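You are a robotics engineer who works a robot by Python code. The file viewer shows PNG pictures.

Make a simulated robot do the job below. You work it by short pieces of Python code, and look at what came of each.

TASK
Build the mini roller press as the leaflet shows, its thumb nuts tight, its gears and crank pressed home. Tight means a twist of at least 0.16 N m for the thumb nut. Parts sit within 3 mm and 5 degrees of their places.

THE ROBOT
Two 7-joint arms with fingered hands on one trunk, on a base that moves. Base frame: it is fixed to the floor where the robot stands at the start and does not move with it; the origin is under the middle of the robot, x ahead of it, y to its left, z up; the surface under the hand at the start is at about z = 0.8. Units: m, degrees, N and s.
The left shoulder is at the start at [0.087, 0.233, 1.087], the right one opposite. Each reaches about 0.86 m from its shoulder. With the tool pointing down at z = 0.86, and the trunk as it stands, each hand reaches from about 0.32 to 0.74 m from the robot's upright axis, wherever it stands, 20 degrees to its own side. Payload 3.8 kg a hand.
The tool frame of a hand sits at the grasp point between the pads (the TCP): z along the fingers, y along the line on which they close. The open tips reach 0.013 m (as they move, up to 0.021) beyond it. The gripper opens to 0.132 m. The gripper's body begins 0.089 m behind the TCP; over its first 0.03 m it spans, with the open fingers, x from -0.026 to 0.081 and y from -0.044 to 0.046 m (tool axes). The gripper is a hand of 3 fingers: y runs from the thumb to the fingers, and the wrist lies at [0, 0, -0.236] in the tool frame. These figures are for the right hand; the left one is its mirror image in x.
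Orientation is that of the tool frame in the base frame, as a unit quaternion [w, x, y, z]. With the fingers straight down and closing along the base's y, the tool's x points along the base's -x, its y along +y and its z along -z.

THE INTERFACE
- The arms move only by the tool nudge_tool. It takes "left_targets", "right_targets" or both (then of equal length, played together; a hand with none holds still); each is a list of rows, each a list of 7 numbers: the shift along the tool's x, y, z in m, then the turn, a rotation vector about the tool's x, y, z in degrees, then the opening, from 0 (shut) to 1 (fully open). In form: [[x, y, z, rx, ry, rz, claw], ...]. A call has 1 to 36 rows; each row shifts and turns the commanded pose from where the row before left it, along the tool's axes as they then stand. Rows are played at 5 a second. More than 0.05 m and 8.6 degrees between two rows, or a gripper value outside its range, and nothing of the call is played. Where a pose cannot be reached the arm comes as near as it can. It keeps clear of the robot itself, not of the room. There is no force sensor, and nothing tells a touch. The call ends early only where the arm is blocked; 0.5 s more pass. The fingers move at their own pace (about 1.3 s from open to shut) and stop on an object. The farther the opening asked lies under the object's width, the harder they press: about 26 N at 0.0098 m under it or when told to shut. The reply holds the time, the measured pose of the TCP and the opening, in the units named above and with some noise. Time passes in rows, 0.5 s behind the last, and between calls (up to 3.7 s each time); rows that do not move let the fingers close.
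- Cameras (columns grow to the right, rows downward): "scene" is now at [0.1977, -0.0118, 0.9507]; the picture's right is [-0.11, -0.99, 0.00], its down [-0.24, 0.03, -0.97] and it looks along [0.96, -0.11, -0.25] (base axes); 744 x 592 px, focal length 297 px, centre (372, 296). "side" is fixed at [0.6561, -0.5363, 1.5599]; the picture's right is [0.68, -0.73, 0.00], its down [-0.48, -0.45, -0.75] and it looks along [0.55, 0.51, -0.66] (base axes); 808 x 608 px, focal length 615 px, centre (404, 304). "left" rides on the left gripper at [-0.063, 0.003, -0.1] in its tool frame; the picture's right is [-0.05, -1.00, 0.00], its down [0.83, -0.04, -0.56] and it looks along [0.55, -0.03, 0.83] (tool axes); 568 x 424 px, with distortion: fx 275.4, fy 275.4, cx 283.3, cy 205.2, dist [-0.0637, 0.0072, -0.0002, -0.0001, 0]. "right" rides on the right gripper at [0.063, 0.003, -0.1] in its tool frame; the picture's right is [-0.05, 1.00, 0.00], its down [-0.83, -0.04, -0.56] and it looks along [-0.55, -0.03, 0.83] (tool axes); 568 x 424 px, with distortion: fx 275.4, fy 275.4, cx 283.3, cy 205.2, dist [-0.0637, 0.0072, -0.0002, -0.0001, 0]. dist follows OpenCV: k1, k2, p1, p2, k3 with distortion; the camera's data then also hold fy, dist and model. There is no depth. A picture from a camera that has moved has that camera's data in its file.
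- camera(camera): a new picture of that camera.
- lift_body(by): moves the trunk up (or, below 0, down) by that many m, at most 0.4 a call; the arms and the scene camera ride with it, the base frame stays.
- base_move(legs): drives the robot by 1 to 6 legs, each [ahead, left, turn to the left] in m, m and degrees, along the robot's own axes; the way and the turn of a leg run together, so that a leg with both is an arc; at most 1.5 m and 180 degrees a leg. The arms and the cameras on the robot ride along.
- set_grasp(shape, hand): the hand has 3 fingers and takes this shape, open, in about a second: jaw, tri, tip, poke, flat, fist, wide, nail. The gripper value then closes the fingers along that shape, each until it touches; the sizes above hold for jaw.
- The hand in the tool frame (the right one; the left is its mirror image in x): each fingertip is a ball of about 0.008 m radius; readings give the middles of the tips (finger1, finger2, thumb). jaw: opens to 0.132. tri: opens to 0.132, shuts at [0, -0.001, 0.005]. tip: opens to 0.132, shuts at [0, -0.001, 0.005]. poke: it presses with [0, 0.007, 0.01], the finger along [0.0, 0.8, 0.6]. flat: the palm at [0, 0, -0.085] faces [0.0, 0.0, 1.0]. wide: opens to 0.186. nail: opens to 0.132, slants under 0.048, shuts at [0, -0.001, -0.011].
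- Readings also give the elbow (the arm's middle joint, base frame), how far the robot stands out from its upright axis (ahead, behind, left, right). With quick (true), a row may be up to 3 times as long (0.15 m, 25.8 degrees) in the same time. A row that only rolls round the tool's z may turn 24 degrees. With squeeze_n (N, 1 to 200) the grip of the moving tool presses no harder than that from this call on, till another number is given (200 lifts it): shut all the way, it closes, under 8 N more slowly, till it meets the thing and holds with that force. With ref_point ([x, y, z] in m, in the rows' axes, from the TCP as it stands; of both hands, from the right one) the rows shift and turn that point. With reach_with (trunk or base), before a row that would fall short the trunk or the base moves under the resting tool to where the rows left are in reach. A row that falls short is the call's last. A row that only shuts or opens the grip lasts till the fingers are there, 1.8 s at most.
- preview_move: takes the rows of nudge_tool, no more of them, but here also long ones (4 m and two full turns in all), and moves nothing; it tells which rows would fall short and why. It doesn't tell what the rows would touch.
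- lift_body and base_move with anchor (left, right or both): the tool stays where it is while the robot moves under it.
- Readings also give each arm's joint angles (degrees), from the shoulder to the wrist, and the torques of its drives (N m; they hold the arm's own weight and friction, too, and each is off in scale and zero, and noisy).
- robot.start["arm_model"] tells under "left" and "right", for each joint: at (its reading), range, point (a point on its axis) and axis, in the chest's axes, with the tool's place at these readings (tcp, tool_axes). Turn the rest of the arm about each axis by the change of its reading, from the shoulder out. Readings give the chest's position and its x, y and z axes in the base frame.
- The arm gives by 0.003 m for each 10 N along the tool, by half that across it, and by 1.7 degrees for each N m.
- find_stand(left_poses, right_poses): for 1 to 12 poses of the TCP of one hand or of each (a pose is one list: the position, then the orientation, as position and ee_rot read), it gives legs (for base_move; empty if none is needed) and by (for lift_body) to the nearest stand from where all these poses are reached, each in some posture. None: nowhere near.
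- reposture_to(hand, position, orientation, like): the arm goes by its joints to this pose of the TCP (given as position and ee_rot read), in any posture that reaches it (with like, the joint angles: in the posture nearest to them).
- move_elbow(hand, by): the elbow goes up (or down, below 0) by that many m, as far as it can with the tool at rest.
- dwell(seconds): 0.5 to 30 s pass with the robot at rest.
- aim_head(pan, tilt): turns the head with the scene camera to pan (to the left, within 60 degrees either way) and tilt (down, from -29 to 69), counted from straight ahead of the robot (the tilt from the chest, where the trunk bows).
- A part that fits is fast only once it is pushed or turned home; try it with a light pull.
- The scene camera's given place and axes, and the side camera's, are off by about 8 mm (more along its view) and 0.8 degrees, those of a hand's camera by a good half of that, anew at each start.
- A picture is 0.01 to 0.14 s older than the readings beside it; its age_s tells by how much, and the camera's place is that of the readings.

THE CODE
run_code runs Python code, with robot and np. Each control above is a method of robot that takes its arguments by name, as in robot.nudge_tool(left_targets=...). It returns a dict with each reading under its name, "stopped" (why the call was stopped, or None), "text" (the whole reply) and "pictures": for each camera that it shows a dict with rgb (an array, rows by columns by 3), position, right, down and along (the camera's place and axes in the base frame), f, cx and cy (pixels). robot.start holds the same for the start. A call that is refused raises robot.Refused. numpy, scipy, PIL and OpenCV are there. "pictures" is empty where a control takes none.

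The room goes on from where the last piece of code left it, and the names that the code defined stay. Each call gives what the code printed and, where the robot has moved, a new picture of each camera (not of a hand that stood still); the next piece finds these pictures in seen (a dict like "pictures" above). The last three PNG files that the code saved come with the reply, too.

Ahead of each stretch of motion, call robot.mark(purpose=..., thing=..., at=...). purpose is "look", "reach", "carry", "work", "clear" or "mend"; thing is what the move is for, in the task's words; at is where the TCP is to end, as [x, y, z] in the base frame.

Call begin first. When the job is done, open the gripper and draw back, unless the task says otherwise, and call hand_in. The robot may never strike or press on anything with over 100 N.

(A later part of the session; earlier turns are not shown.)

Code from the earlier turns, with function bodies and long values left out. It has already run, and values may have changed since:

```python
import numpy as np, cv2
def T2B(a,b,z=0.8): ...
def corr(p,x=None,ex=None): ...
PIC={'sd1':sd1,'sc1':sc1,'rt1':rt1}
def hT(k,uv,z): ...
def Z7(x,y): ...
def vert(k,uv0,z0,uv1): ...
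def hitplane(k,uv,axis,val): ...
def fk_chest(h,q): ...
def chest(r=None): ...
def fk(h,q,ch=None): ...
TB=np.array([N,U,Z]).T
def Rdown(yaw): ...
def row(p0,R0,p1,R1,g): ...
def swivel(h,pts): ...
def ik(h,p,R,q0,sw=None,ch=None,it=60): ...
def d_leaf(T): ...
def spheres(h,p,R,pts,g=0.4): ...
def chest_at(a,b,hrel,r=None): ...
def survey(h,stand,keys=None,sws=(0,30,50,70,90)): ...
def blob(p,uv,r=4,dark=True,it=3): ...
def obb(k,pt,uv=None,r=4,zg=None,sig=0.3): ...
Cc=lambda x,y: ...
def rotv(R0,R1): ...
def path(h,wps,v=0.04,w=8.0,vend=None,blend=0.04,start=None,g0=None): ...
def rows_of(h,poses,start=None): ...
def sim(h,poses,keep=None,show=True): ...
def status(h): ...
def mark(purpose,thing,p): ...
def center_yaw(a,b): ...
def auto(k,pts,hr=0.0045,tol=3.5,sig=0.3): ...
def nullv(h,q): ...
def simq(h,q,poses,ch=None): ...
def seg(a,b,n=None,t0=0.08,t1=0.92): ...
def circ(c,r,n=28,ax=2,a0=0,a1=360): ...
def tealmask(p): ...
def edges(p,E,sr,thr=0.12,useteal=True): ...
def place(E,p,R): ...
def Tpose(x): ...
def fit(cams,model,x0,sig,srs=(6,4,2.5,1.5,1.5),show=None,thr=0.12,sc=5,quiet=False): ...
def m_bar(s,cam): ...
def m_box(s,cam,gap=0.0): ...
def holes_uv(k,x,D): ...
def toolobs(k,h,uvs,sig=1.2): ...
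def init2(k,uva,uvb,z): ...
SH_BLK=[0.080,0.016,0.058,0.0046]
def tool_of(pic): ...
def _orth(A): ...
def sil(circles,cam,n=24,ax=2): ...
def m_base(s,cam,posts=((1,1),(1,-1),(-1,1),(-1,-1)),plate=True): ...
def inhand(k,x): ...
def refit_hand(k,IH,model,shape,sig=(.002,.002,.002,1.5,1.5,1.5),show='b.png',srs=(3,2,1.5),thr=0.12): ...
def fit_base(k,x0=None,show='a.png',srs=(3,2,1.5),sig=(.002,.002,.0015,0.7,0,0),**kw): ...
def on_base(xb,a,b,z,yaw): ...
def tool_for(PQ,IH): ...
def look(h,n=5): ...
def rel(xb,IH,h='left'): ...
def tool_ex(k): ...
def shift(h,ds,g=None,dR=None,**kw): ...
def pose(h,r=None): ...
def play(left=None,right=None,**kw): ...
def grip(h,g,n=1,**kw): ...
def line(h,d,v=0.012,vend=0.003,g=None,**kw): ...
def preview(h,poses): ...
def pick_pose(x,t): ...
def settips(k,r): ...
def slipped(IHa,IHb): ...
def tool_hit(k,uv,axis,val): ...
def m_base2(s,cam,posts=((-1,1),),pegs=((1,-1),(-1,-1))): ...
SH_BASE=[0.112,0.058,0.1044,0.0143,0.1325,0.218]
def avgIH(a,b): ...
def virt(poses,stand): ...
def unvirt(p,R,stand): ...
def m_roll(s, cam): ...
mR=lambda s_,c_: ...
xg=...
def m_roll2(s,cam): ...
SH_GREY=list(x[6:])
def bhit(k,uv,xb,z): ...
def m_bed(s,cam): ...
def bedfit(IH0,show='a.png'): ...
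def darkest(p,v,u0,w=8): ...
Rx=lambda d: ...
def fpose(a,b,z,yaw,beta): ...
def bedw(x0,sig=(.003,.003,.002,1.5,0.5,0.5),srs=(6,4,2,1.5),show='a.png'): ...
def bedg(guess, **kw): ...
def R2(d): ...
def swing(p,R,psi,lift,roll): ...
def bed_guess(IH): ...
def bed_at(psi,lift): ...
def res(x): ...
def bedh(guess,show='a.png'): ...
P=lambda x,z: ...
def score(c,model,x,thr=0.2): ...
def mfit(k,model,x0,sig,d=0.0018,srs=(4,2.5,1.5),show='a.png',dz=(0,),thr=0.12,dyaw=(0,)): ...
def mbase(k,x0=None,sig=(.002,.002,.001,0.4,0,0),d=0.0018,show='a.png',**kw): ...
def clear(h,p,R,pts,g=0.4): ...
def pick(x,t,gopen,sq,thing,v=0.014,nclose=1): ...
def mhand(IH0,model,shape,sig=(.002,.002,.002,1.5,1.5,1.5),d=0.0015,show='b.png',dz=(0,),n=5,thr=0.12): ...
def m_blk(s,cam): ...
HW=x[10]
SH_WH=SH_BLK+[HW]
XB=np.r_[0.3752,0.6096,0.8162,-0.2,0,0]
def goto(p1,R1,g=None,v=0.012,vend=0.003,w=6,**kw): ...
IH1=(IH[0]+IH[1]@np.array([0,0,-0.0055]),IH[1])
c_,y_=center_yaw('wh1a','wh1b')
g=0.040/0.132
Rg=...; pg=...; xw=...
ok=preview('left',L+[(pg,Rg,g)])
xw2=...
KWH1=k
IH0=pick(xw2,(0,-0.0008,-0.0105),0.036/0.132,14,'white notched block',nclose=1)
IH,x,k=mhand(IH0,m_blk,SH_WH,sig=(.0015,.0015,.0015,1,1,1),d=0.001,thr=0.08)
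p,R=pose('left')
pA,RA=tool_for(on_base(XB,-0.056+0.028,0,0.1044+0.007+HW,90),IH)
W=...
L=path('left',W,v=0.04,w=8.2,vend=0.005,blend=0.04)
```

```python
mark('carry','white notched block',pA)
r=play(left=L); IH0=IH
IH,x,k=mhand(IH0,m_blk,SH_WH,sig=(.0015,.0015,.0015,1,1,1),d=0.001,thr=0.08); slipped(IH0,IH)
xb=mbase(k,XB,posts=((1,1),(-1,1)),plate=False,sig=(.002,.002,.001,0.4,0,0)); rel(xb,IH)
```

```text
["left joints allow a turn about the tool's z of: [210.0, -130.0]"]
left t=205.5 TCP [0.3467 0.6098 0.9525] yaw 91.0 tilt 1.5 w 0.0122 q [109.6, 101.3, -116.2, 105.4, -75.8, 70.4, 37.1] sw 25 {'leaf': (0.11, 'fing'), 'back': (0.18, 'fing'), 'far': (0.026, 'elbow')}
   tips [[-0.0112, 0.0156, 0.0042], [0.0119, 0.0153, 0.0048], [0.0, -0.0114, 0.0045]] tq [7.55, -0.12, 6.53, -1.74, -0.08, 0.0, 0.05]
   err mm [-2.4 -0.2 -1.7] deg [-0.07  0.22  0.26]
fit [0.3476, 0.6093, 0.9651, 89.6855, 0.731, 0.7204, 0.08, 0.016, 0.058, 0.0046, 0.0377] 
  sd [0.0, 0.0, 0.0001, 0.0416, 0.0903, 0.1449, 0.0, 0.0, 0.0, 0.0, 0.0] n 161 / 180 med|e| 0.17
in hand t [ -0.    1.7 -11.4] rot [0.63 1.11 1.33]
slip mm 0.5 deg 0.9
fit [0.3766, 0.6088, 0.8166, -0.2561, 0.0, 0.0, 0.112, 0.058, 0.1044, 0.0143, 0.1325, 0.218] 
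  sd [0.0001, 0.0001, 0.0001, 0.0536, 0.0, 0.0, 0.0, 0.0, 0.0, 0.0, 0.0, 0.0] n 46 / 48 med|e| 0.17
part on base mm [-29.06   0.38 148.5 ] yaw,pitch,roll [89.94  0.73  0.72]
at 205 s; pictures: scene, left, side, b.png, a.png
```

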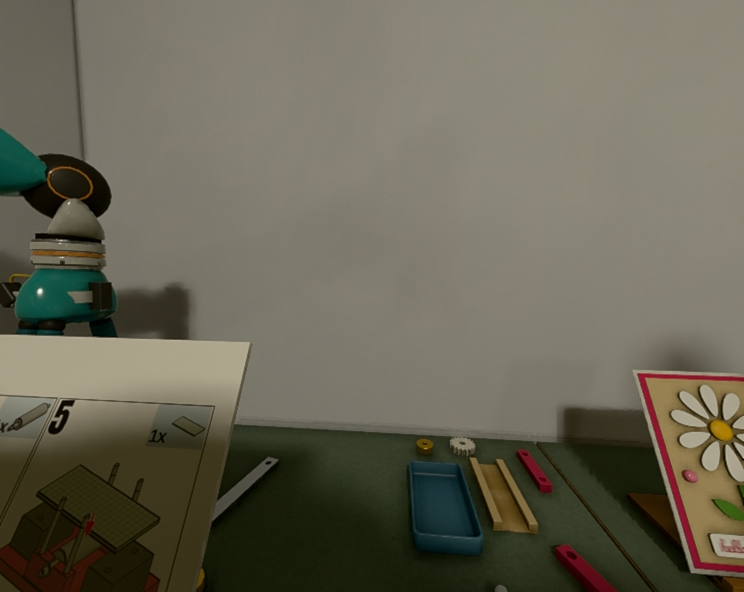

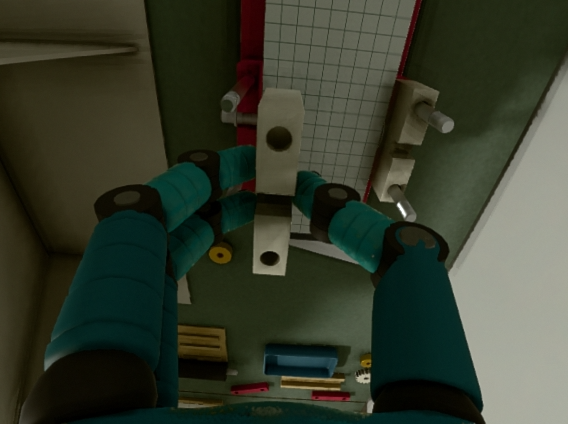

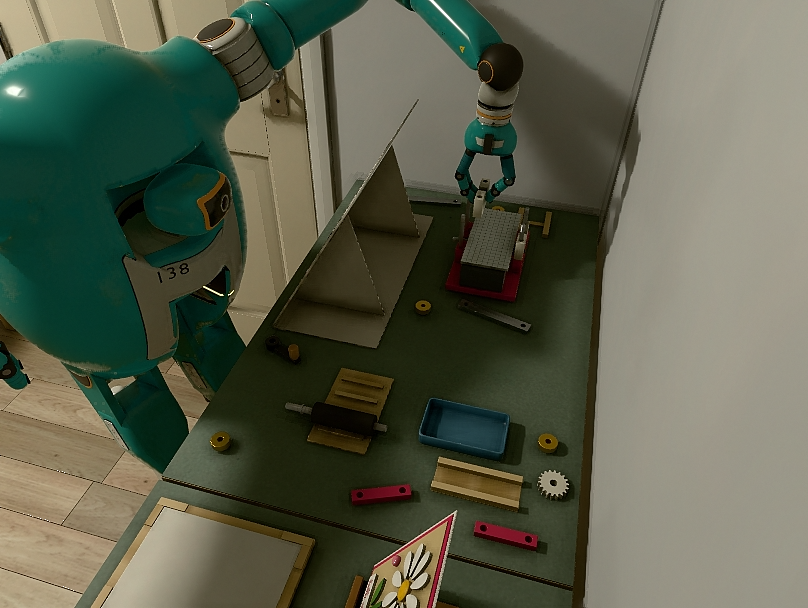

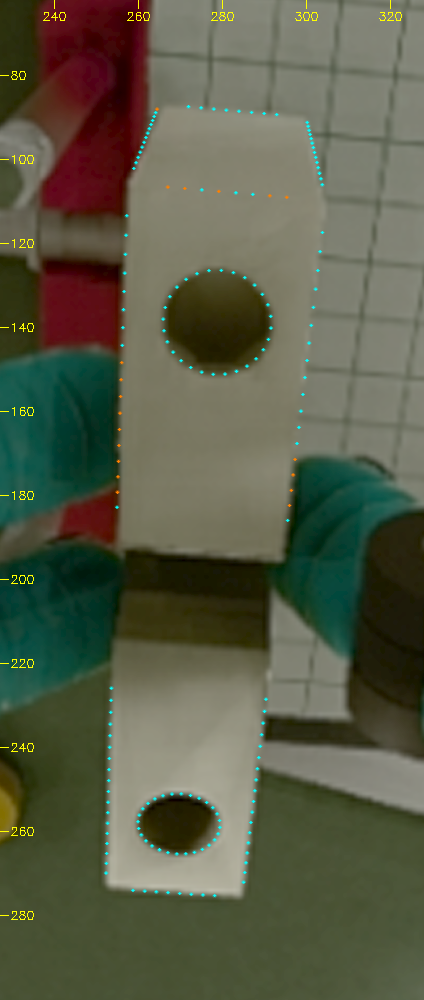

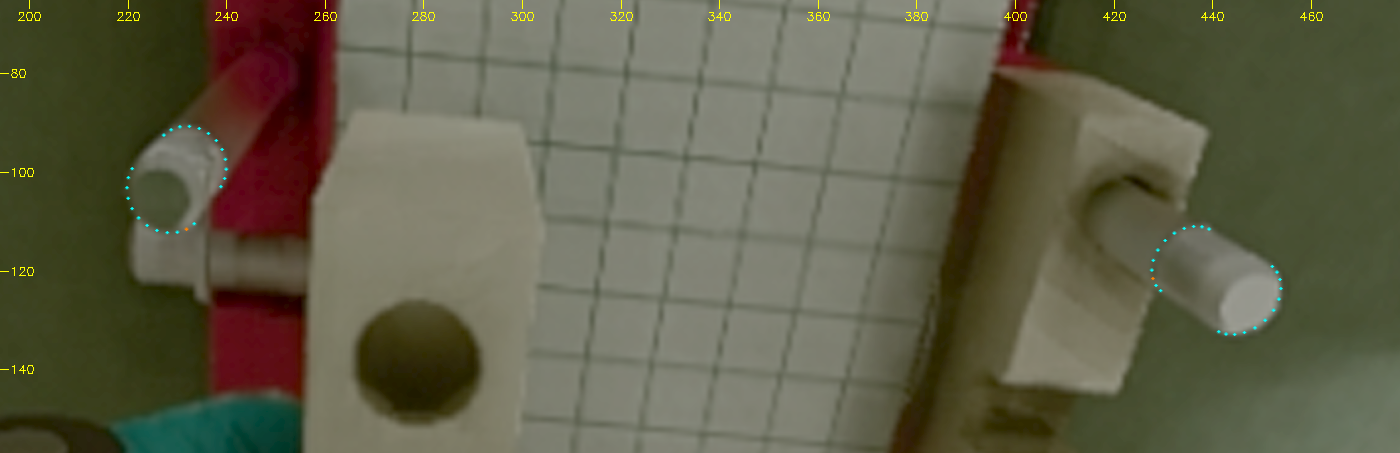

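```python
IH=(IH[0],avgIH(IH,IH0)[1]@np.eye(3)) if False else IH
p1,R1=tool_for(on_base(xb,-0.056,0,0.1044+0.003+HW,90),IH)
sim('left',[(p1,R1,0.1),(p1-[0,0,0.07],R1,0.1)])
mark('carry','white notched block',p1-[0,0,0.07])
r=goto(p1,R1,0); IH0=IH
IH,x,k=mhand(IH0,m_blk,SH_WH,sig=(.0015,.0015,.0015,1,1,1),d=0.0005,thr=0.08); slipped(IH0,IH)
xb=mbase(k,xb,posts=((1,-1),(1,1)),plate=False,sig=(.002,.002,.0005,0.2,0,0)); rel(xb,IH)
```

```text
sim left 2 rows; q [ 103.   99. -122.  111.  -83.   58.   43.] sw 33 maxdq 13 {'leaf': (0.079, 'fore', 1), 'back': (0.205, 'fing', 0), 'far': (0.015, 'elbow', 0)}
["left joints allow a turn about the tool's z of: [210.0, -130.0]"]
left t=206.6 TCP [0.321  0.611  0.9499] yaw 91.5 tilt 1.2 w 0.0122 q [109.6, 105.5, -115.8, 112.5, -79.8, 70.3, 41.7] sw 23 {'leaf': (0.086, 'fing'), 'back': (0.207, 'fing'), 'far': (0.014, 'elbow')}
   tips [[-0.0112, 0.0156, 0.0042], [0.0119, 0.0153, 0.0048], [0.0, -0.0114, 0.0045]] tq [7.47, -0.46, 6.8, -1.63, -0.08, -0.12, 0.04]
   err mm [-1.3  1.6 -0.5] deg [ 0.2  -0.05 -0.44]
fit [0.3213, 0.6107, 0.9617, 90.3124, -0.0178, -0.475, 0.08, 0.016, 0.058, 0.0046, 0.0377] 
  sd [0.0, 0.0, 0.0001, 0.0414, 0.0994, 0.142, 0.0, 0.0, 0.0, 0.0, 0.0] n 167 / 180 med|e| 0.17
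in hand t [  0.1   1.7 -11.3] rot [0.97 1.03 1.24]
slip mm 0.1 deg 0.4
fit [0.3757, 0.6104, 0.8166, -0.2367, 0.0, 0.0, 0.112, 0.058, 0.1044, 0.0143, 0.1325, 0.218] 
  sd [0.0002, 0.0002, 0.0003, 0.1321, 0.0, 0.0, 0.0, 0.0, 0.0, 0.0, 0.0, 0.0] n 48 / 48 med|e| 0.28
part on base mm [-5.4380e+01  3.0000e-02  1.4516e+02] yaw,pitch,roll [ 9.055e+01 -2.000e-02 -4.800e-01]
at 207 s; pictures: scene, left, side, b.png, a.png
```

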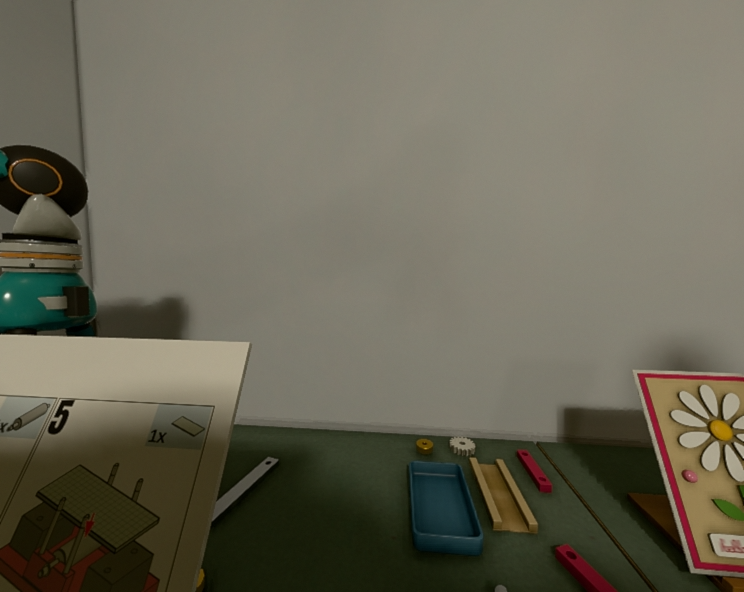

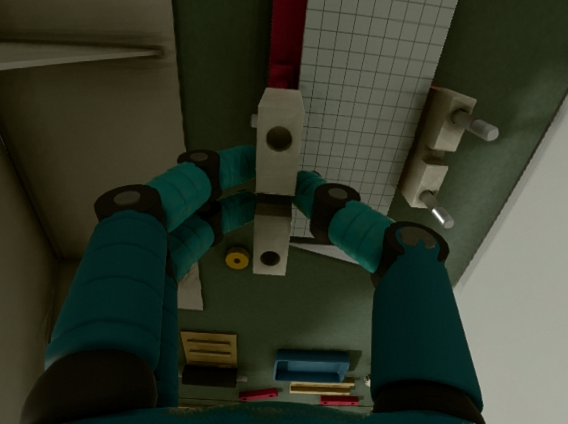

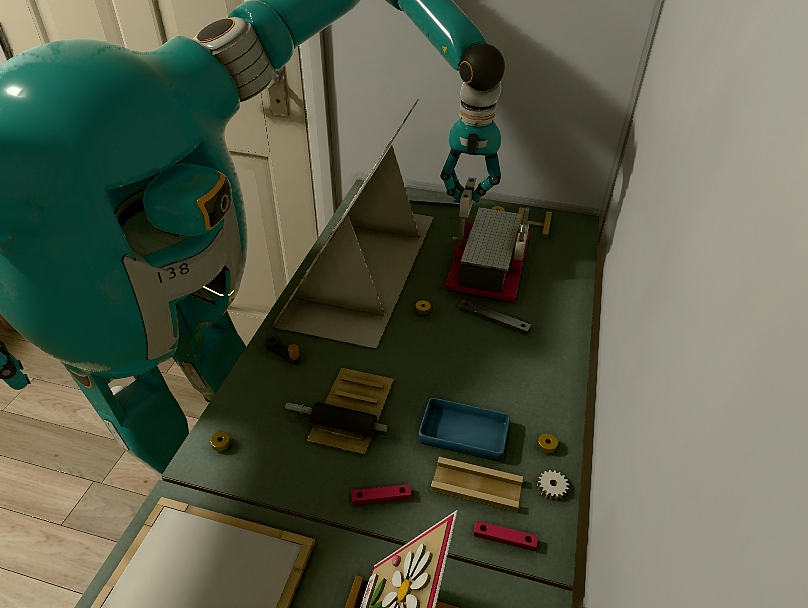

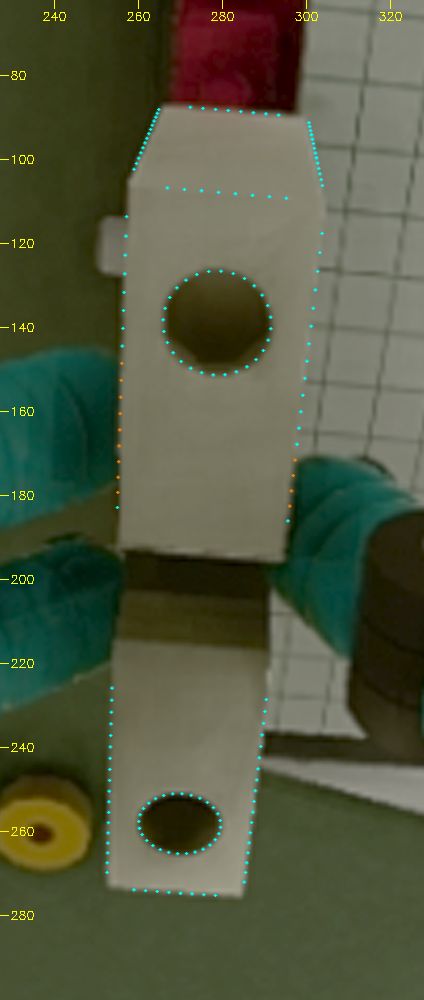

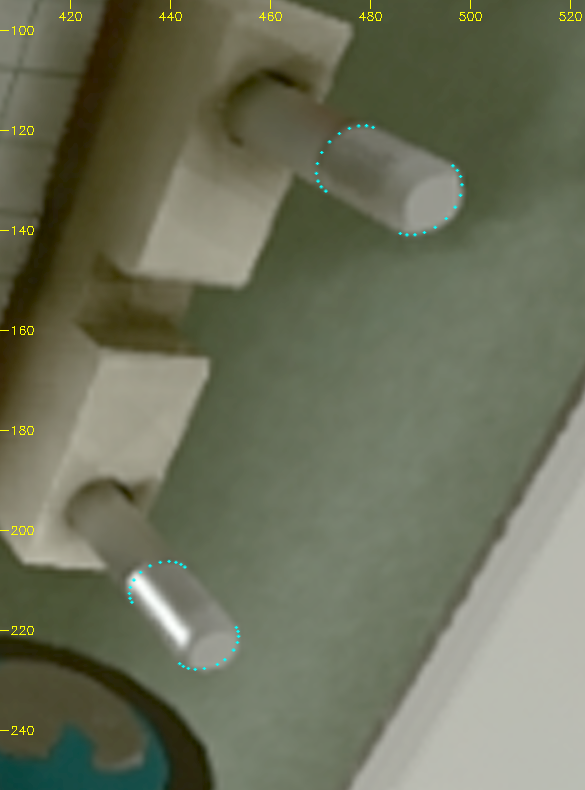

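```python
def m_press(s,cam,posts=(),bedx=(-0.095,0.095),zb=0.0469):
    E=[m_base(s,cam,posts=posts,plate=False)] if posts else []
    for sa in(1,-1): E.append(seg((sa*0.0439,bedx[0],zb),(sa*0.0439,bedx[1],zb),30,0.02,0.98))
    return np.vstack(E)
def mpress(k,x0,posts,bedx=(0.042,0.09),sig=(.002,.002,.001,0.4,0,0),d=0.0015,show='a.png'):
    return mfit(k,lambda s_,c_:m_press(s_,c_,posts=posts,bedx=bedx),list(x0[:6])+SH_BASE,list(sig)+[0]*6,d=d,show=show)
xb=mpress(k,xb,((1,-1),(1,1)),d=0.0005); rel(xb,IH)
np.set_printoptions(suppress=True)
```

```text
fit [0.3751, 0.6106, 0.8173, -0.1887, 0.0, 0.0, 0.112, 0.058, 0.1044, 0.0143, 0.1325, 0.218] 
  sd [0.0001, 0.0001, 0.0001, 0.0767, 0.0, 0.0, 0.0, 0.0, 0.0, 0.0, 0.0, 0.0] n 100 / 108 med|e| 0.16
part on base mm [-5.3860e+01 -1.0000e-01  1.4439e+02] yaw,pitch,roll [ 9.05e+01 -2.00e-02 -4.80e-01]
at 207 s; pictures: a.png
```

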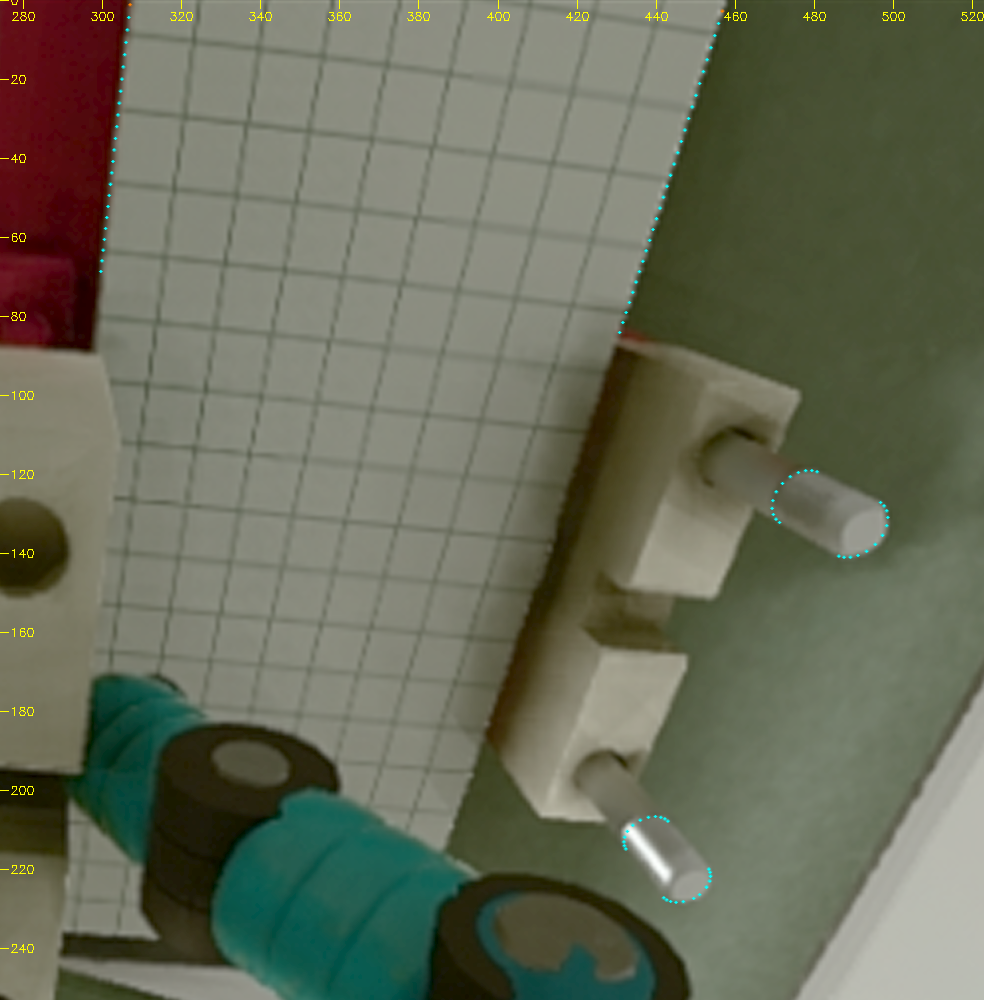

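```python
p1,R1=tool_for(on_base(xb,-0.056,0,0.1044+0.002+HW,90),IH)
r=play(left=[(p1,R1,0)]); IH0=IH
IH,x,k=mhand(IH0,m_blk,SH_WH,sig=(.0015,.0015,.0015,1,1,1),d=0.0005,thr=0.08); slipped(IH0,IH)
xb=mpress(k,xb,((1,-1),(1,1)),d=0.0015); rel(xb,IH)
```

```text
["left joints allow a turn about the tool's z of: [210.0, -130.0]"]
left t=207.1 TCP [0.3192 0.6095 0.9491] yaw 90.9 tilt 1.4 w 0.0122 q [109.5, 105.5, -115.8, 112.6, -79.6, 70.5, 41.1] sw 23 {'leaf': (0.085, 'fing'), 'back': (0.208, 'fing'), 'far': (0.014, 'elbow')}
   tips [[-0.0112, 0.0156, 0.0042], [0.0119, 0.0153, 0.0048], [0.0, -0.0114, 0.0045]] tq [7.2, -0.17, 6.82, -1.91, 0.05, 0.07, 0.01]
   err mm [-1.5 -1.6 -1.1] deg [ 0.05 -0.02  0.13]
fit [0.3191, 0.6111, 0.9606, 89.7097, -0.0333, -0.0828, 0.08, 0.016, 0.058, 0.0046, 0.0377] 
  sd [0.0, 0.0001, 0.0001, 0.0422, 0.098, 0.1491, 0.0, 0.0, 0.0, 0.0, 0.0] n 166 / 180 med|e| 0.19
in hand t [  0.    1.7 -11.3] rot [0.94 1.08 1.21]
slip mm 0.0 deg 0.1
fit [0.3756, 0.6112, 0.8173, -0.3509, 0.0, 0.0, 0.112, 0.058, 0.1044, 0.0143, 0.1325, 0.218] 
  sd [0.0001, 0.0001, 0.0001, 0.0823, 0.0, 0.0, 0.0, 0.0, 0.0, 0.0, 0.0, 0.0] n 100 / 108 med|e| 0.17
part on base mm [-56.53  -0.52 143.28] yaw,pitch,roll [90.06 -0.03 -0.08]
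at 207 s; pictures: scene, side, b.png, a.png
```

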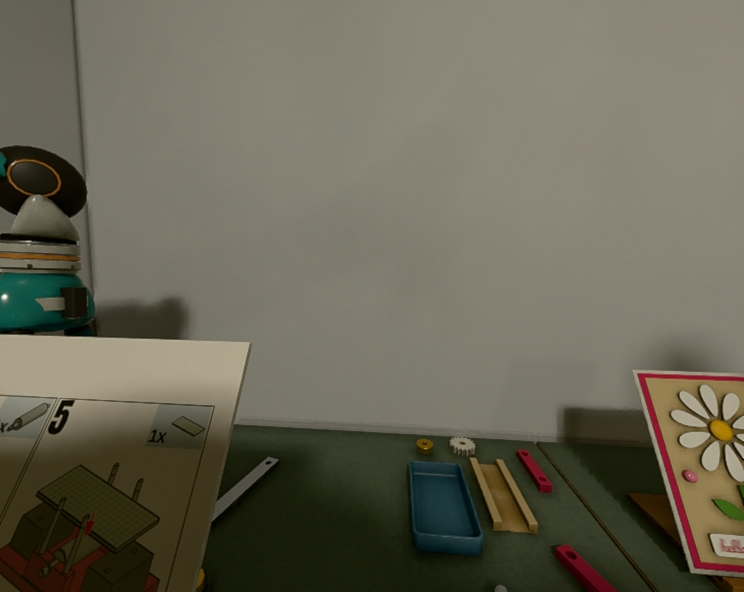

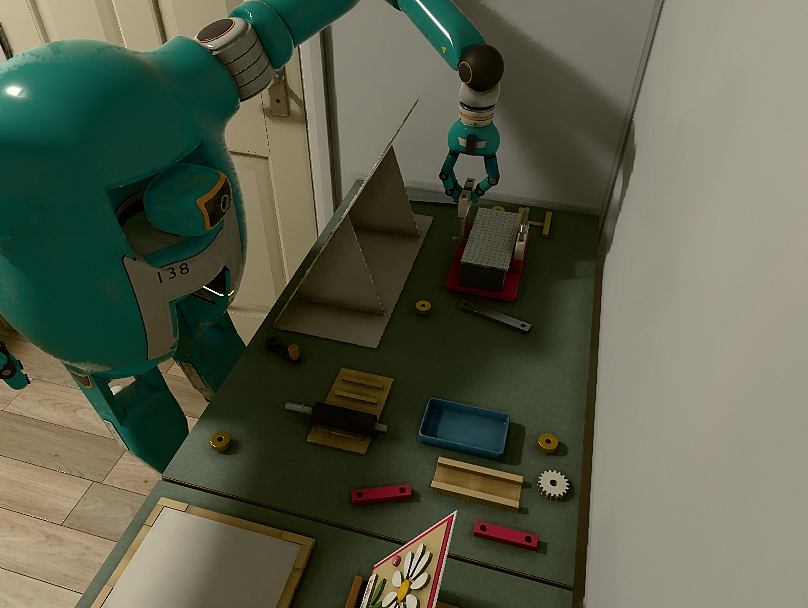

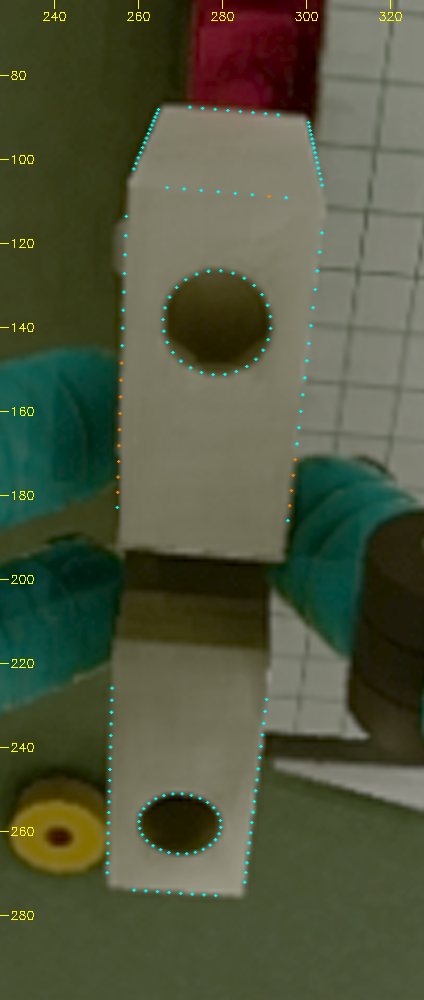

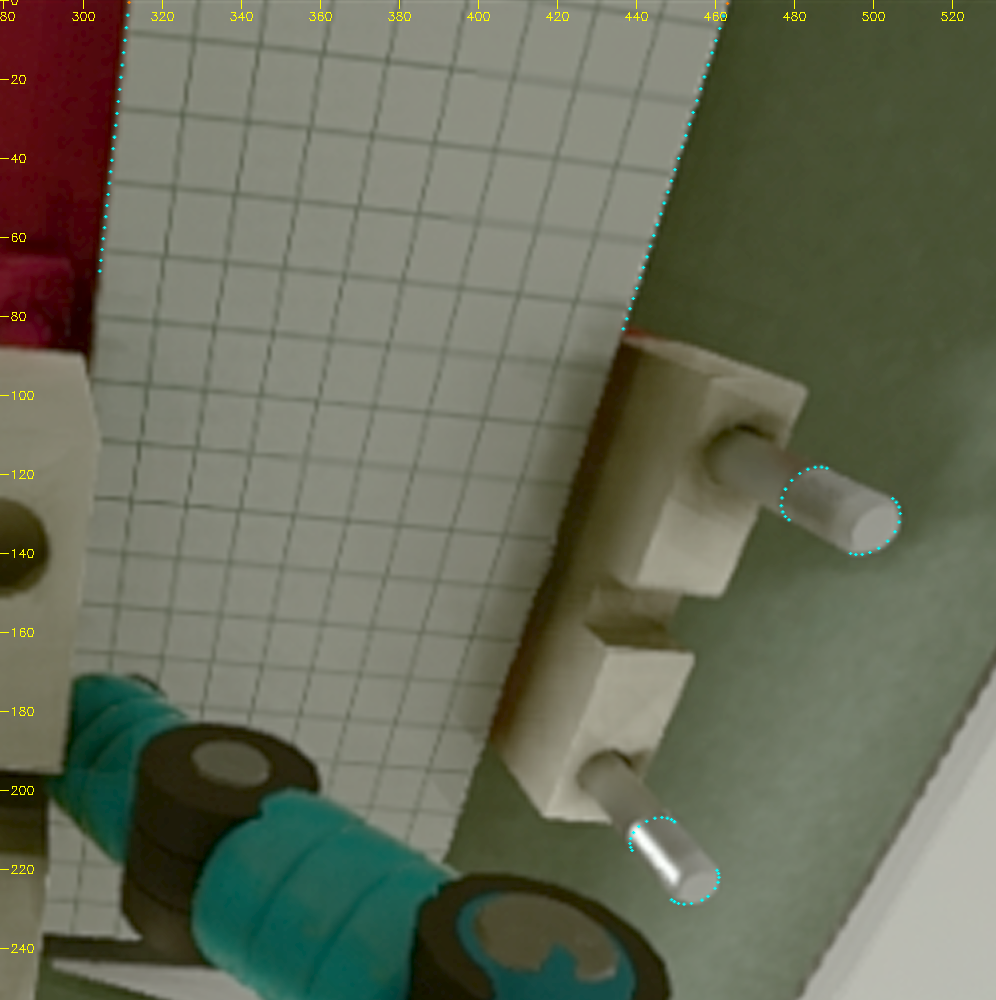

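```python
r=shift('left',[(0.0003,0.0004,-0.001),(0,0,-0.002),(0,0,-0.003),(0,0,-0.004),(0,0,-0.005)],g=0); IH0=IH
IH,x,k=mhand(IH0,m_blk,SH_WH,sig=(.0015,.0015,.0015,1,1,1),d=0.001,thr=0.08,dz=(0,0.003)); bad=slipped(IH0,IH)
xb=mpress(k,xb,((1,-1),(1,1)),d=0.0015); t,e=rel(xb,IH)
if not bad and abs(t[0]+0.056)<0.001 and abs(t[1])<0.001:
    r=line('left',(-0.056-t[0],-t[1]*0.7,0.0752-t[2]),v=0.012,vend=0.003,g=0,squeeze_n=9); IH0=IH
    IH,x,k=mhand(IH0,m_bar,SH_BLK,sig=(.0015,.0015,.002,1,1,1),d=0.001,dz=(0,0.003)); slipped(IH0,IH); rel(xb,IH)
```

```text
["left joints allow a turn about the tool's z of: [210.0, -130.0]"]
left t=208.4 TCP [0.3174 0.611  0.9343] yaw 91.0 tilt 1.4 w 0.0122 q [107.6, 104.6, -116.5, 112.4, -80.4, 67.9, 41.3] sw 25 {'leaf': (0.089, 'hand'), 'back': (0.21, 'fing'), 'far': (0.016, 'elbow')}
   tips [[-0.0112, 0.0156, 0.0042], [0.0119, 0.0153, 0.0048], [0.0, -0.0114, 0.0045]] tq [7.04, -0.1, 6.32, -1.85, -0.12, 0.03, 0.03]
   err mm [-3.5 -0.7  0. ] deg [-0.07  0.06 -0.12]
fit [0.3182, 0.6093, 0.9459, 89.7011, 0.0952, -0.0209, 0.08, 0.016, 0.058, 0.0046, 0.0377] 
  sd [0.0, 0.0001, 0.0001, 0.0433, 0.1021, 0.129, 0.0, 0.0, 0.0, 0.0, 0.0] n 166 / 180 med|e| 0.20
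in hand t [  0.    1.7 -11.3] rot [0.97 1.19 1.24]
slip mm 0.1 deg 0.1
fit [0.3743, 0.6085, 0.8171, -0.3135, 0.0, 0.0, 0.112, 0.058, 0.1044, 0.0143, 0.1325, 0.218] 
  sd [0.0001, 0.0001, 0.0001, 0.0736, 0.0, 0.0, 0.0, 0.0, 0.0, 0.0, 0.0, 0.0] n 96 / 108 med|e| 0.13
part on base mm [-56.15   0.51 128.79] yaw,pitch,roll [90.01  0.1  -0.02]
["left joints allow a turn about the tool's z of: [210.0, -130.0]"]
left t=210.9 TCP [0.3196 0.6104 0.8806] yaw 91.0 tilt 1.4 w 0.0119 q [100.4, 100.0, -118.7, 110.9, -83.1, 58.4, 43.0] sw 32 {'leaf': (0.077, 'fore'), 'back': (0.208, 'fing'), 'far': (0.026, 'elbow')}
   tips [[-0.0112, 0.0156, 0.0042], [0.0119, 0.0153, 0.0048], [0.0003, -0.0134, 0.004]] tq [7.54, 1.75, 5.74, -1.46, -0.03, 0.03, 0.04]
   err mm [-0.3  1.2 -0.4] deg [ 0.02  0.05 -0.1 ]
fit [0.3204, 0.6117, 0.892, 89.6881, 0.0836, -0.67, 0.08, 0.016, 0.058, 0.0046] 
  sd [0.0, 0.0001, 0.0002, 0.0515, 0.2707, 0.9387, 0.0, 0.0, 0.0, 0.0] n 124 / 144 med|e| 0.26
in hand t [ -0.8   1.2 -11.8] rot [1.61 1.26 1.27]
slip mm 1.1 deg 0.6
part on base mm [-53.99   2.94  74.93] yaw,pitch,roll [90.    0.08 -0.67]
at 212 s; pictures: scene, left, side, a.png, b.png
```

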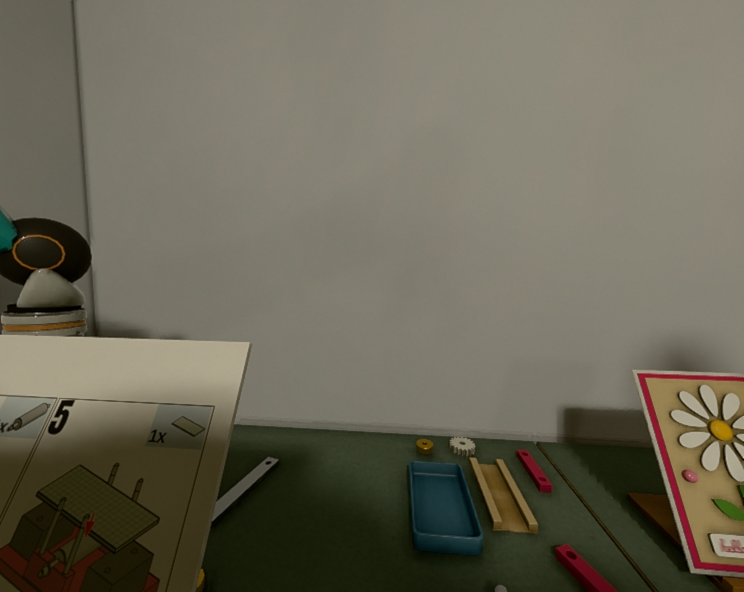

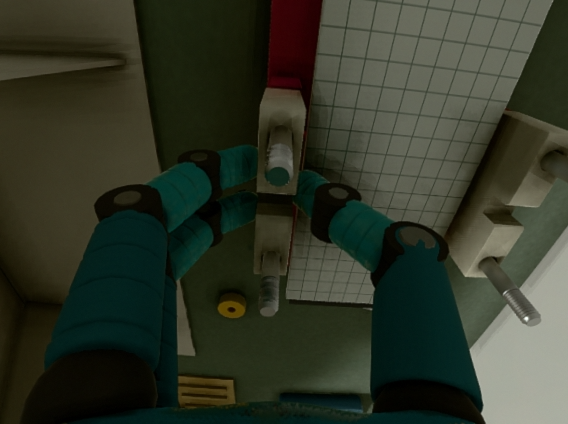

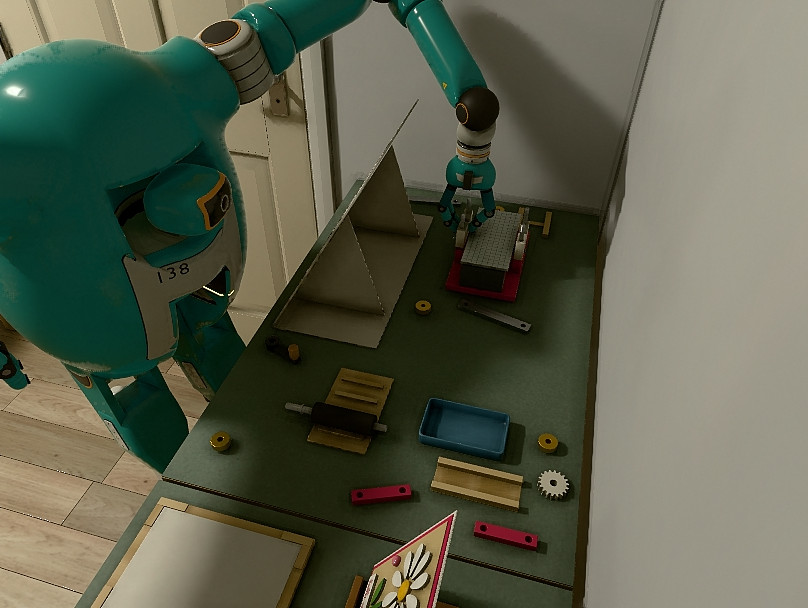

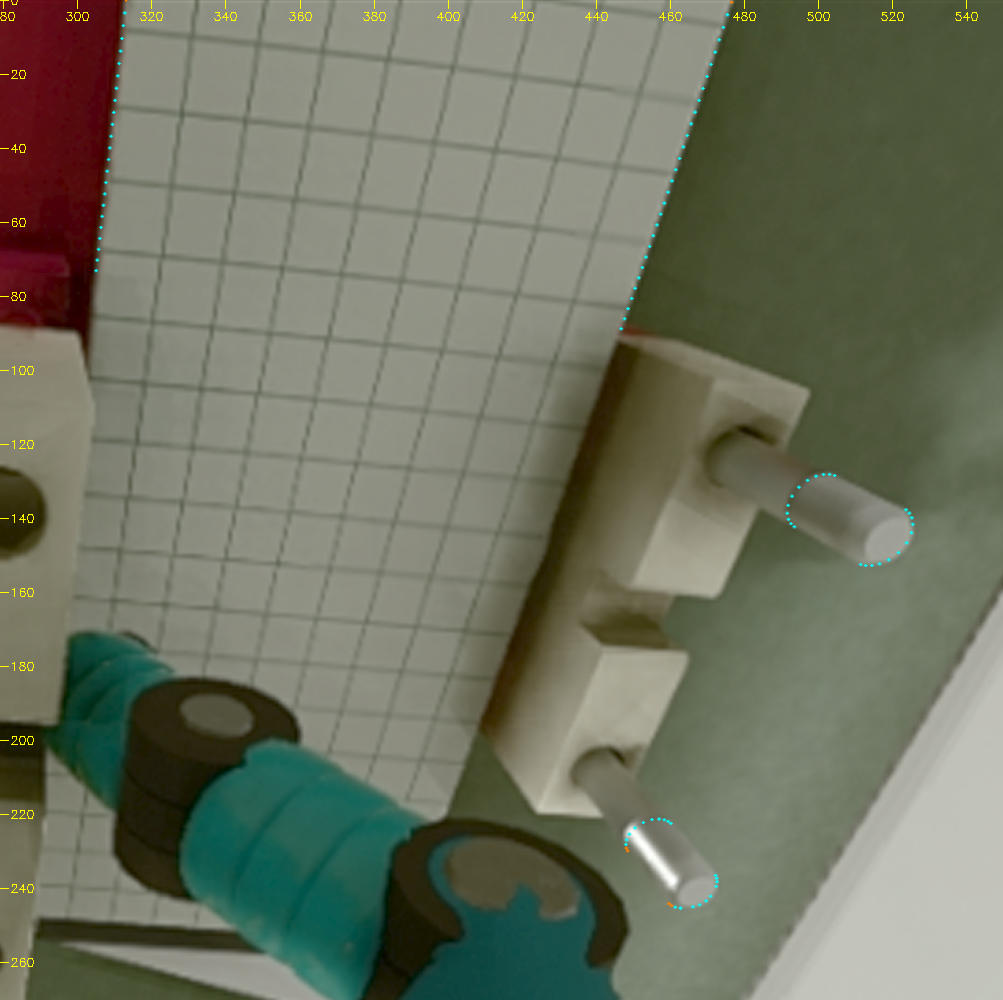

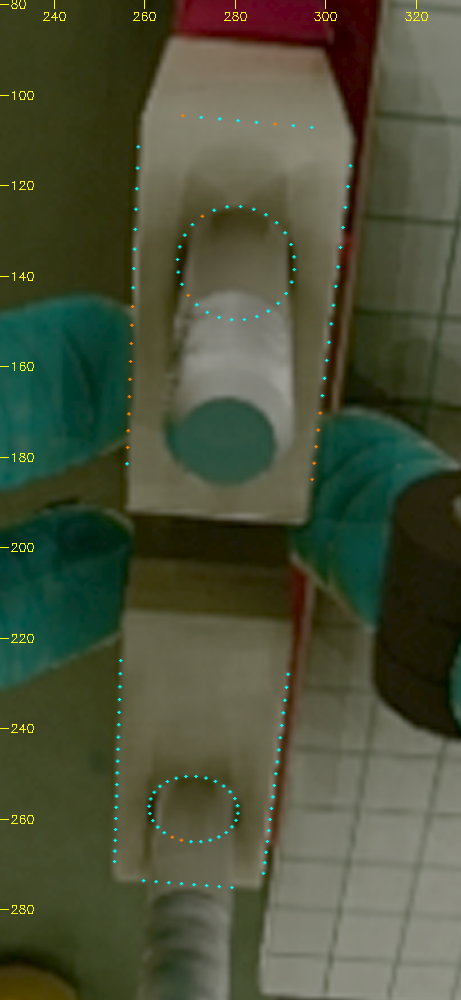

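```python
p,R=pose('left'); mark('clear','white notched block',p+[0,0,0.065])
r=grip('left',0.036/0.132,1)
IH1=(IH[0]+IH[1]@np.array([0,0,-0.005]),IH[1])
IH,x,k=mhand(IH1,m_bar,SH_BLK,sig=(.0015,.0015,.002,1,0.3,0.3),d=0.001,dz=(0,0.002)); print(x[:6]-XB)
print(np.round(xg,4))
SH_BK=list(SH_GREY); SH_BK[6]=0.092
kk='lt%d'%(int(KWH1[2:])+1)
xk=fit([corr(PIC[KWH1]),corr(PIC[kk])],m_roll2,[0.2316,0.149,0.8213,180,0,0]+SH_BK,[.003,.003,.002,2,0.3,0,.001,.002,0,.002,0,0,.002,.001,.001,0],srs=(6,4,2,1.5),show='a.png',thr=0.08)
```

```text
["left joints allow a turn about the tool's z of: [210.0, -130.0]"]
left t=212.9 TCP [0.3193 0.6107 0.8803] yaw 91.0 tilt 1.4 w 0.0343 q [100.5, 100.0, -118.7, 110.9, -83.1, 58.4, 43.0] sw 32 {'leaf': (0.078, 'fore'), 'back': (0.204, 'fing'), 'far': (0.026, 'elbow')}
   tips [[-0.0116, 0.0256, 0.0048], [0.0118, 0.0262, 0.0063], [-0.0007, -0.0269, 0.0045]] tq [7.53, 1.51, 5.81, -1.56, 0.0, -0.02, 0.0]
   err mm [-2.2 -0.5  0.2] deg [ 0.01  0.12 -0.08]
fit [0.3211, 0.6113, 0.886, 89.7034, -1.0014, -0.5649, 0.08, 0.016, 0.058, 0.0046] 
  sd [0.0, 0.0001, 0.0002, 0.0462, 0.2064, 0.301, 0.0, 0.0, 0.0, 0.0] n 138 / 144 med|e| 0.19
in hand t [-0.3  0.4 -5.5] rot [1.5  0.16 1.24]
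[-0.05413652  0.00169412  0.06984703 89.9033787  -1.00139778 -0.56486141]
[  0.2303   0.2167   0.8212 181.3073   0.       0.       0.0143   0.0915
   0.0051   0.0644   0.066    0.0051   0.0727]
fit [0.2336, 0.1469, 0.819, 179.8513, -0.1227, 0.0, 0.016, 0.093, 0.0051, 0.0624, 0.066, 0.0051, 0.0918, 0.0641, 0.0642, 0.0075] 
  sd [0.0003, 0.0001, 0.0003, 0.0884, 0.2009, 0.0, 0.0, 0.0004, 0.0, 0.0005, 0.0, 0.0, 0.0003, 0.0003, 0.0003, 0.0] n 219 / 260 med|e| 0.15
at 213 s; pictures: scene, left, side, b.png, a.png
```

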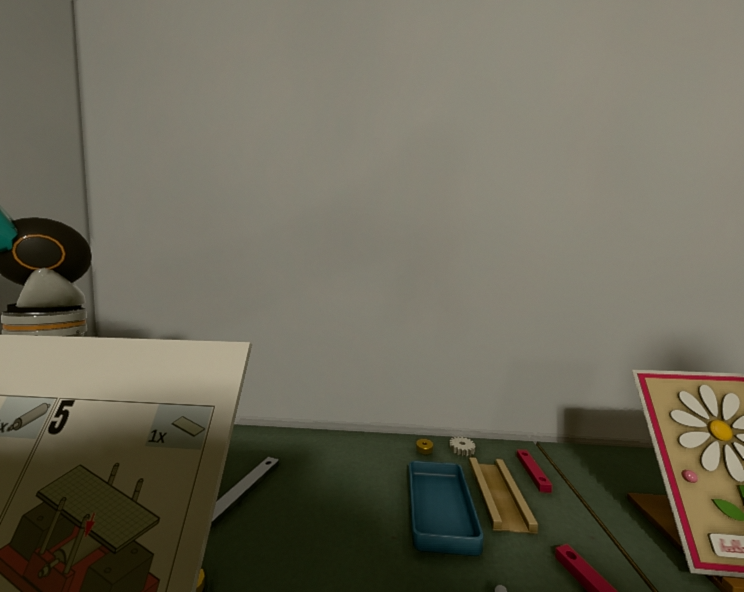

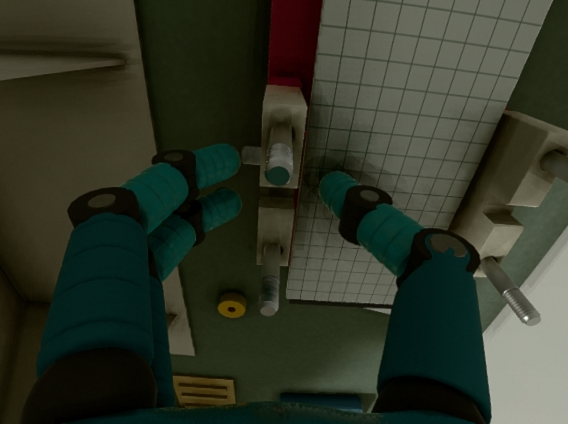

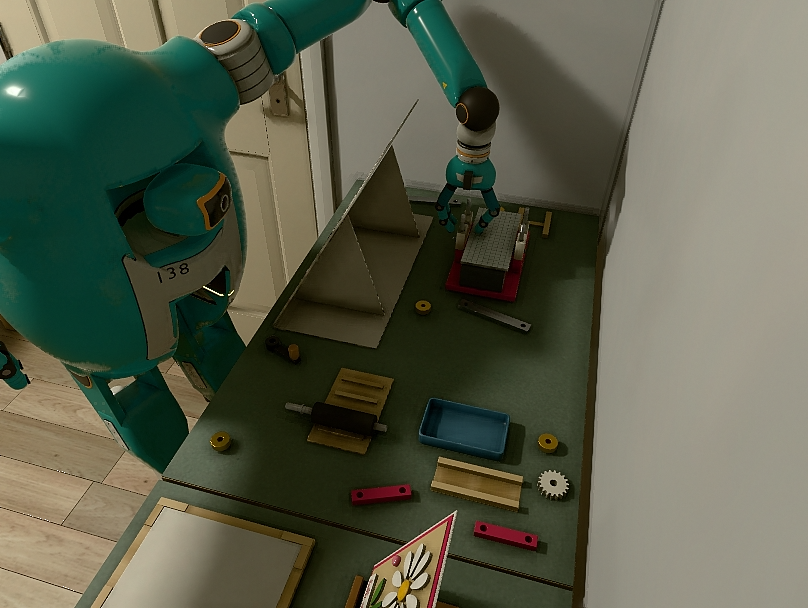

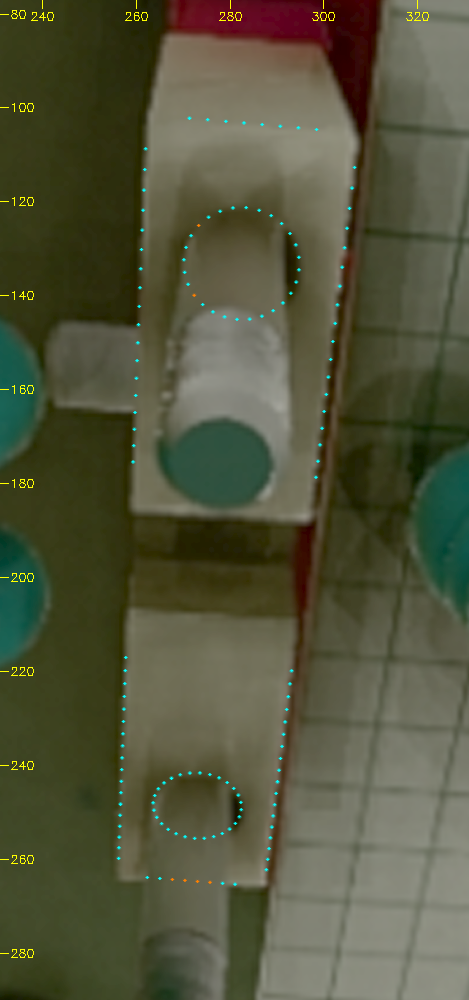

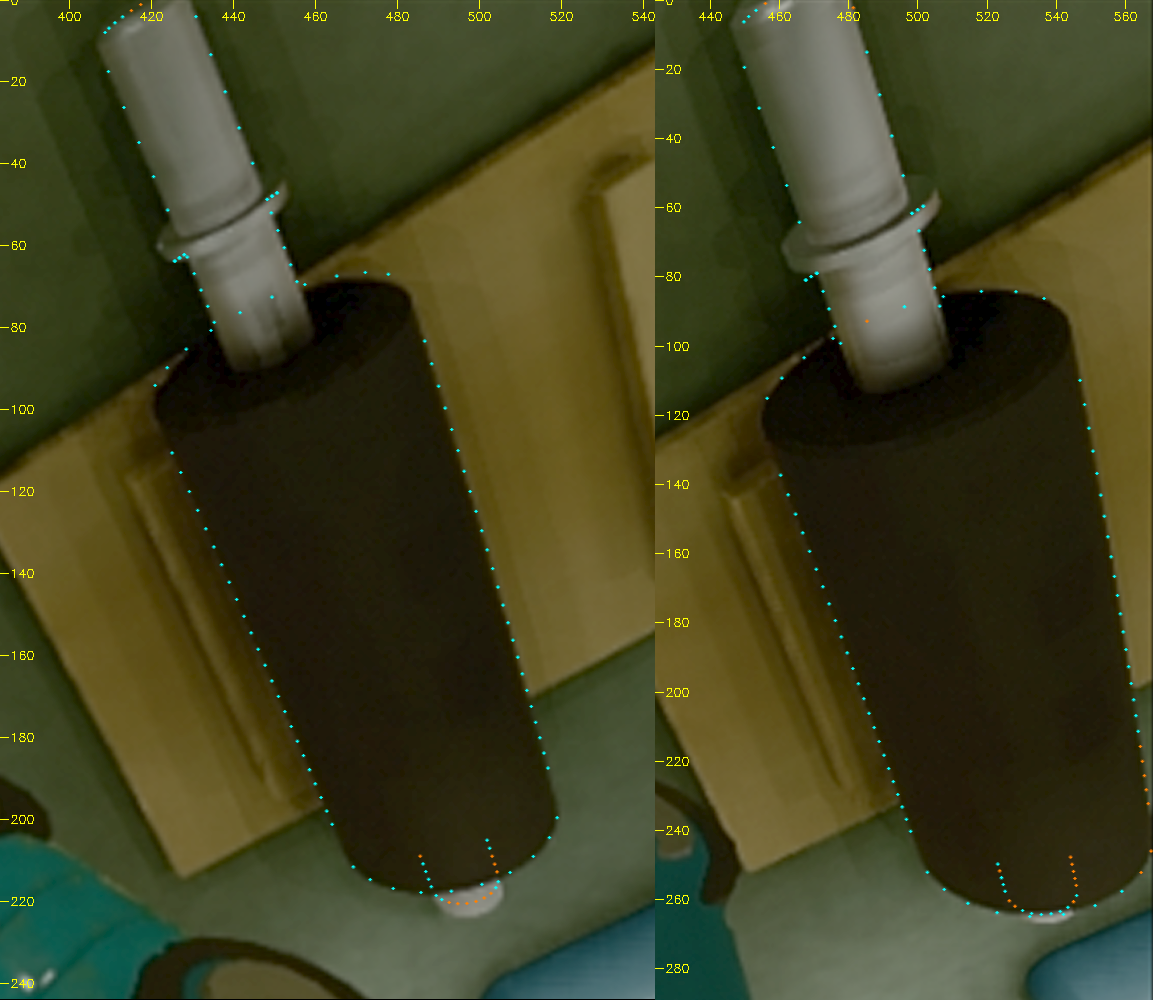

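```python
p,R=pose('left'); g=0.056/0.132
pg,Rg=pick_pose([0.2330,0.1478,0.8205,0,0,0],(0,-0.0008,0.0042)); ph=pg+[0,0,0.045]
W=[(p+[0,0,0.066],R,0.036/0.132),(T2B(0.35,0.42,0.95),Rdown(60),g),(T2B(0.285,0.20,0.925),Rdown(15),g),(ph+[0,0,0.025],Rg,g),(ph,Rg,g)]
L=path('left',W,v=0.04,w=8.2,vend=0.006,blend=0.035); print(len(L)); q,w_=sim('left',L+[(pg,Rg,g)])
if min(v[0] for v in w_.values())>0.012 and preview('left',L+[(pg,Rg,g)]):
    mark('reach','black roller',pg)
    r=play(left=L)
    k=look('left',5)
    xk=mfit(k,m_roll2,[0.233,0.1478,0.8205,180,0,0]+SH_BK,[.003,.003,.002,2,0.3,0]+[0]*10,d=0.002,thr=0.08); IH=inhand(k,xk)
```

```text
17
sim left 18 rows; q [ 102.   28. -104.   95.  -87.   59.   13.] sw 26 maxdq 6 {'leaf': (0.051, 'fore', 17), 'back': (0.181, 'fing', 6), 'far': (0.018, 'elbow', 1)}
preview: every row is in reach
["left joints allow a turn about the tool's z of: [180.0, -200.0]"]
left t=216.7 TCP [0.2292 0.1484 0.869 ] yaw -0.4 tilt 0.4 w 0.0544 q [106.7, 31.2, -102.1, 98.8, -82.4, 62.2, 12.7] sw 27 {'leaf': (0.078, 'fore'), 'back': (0.251, 'elbow'), 'far': (0.254, 'upper')}
   tips [[-0.012, 0.0353, 0.0051], [0.0123, 0.0364, 0.005], [0.0002, -0.0374, 0.0054]] tq [13.91, 4.36, 6.16, -1.45, -0.03, -0.13, 0.02]
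   err mm [-3.8 -0.2 -0.7] deg [-0.35  0.08  0.38]
fit [0.2336, 0.1462, 0.821, 179.8179, -0.3034, 0.0, 0.0157, 0.092, 0.0051, 0.0646, 0.066, 0.0051, 0.092, 0.0639, 0.0658, 0.0075] 
  sd [0.0001, 0.0, 0.0002, 0.0417, 0.1692, 0.0, 0.0, 0.0, 0.0, 0.0, 0.0, 0.0, 0.0, 0.0, 0.0, 0.0] n 125 / 130 med|e| 0.16
in hand t [-3.  -2.  48.3] rot [ 0.45  0.11 -0.06]
at 217 s; pictures: scene, left, side, a.png
```

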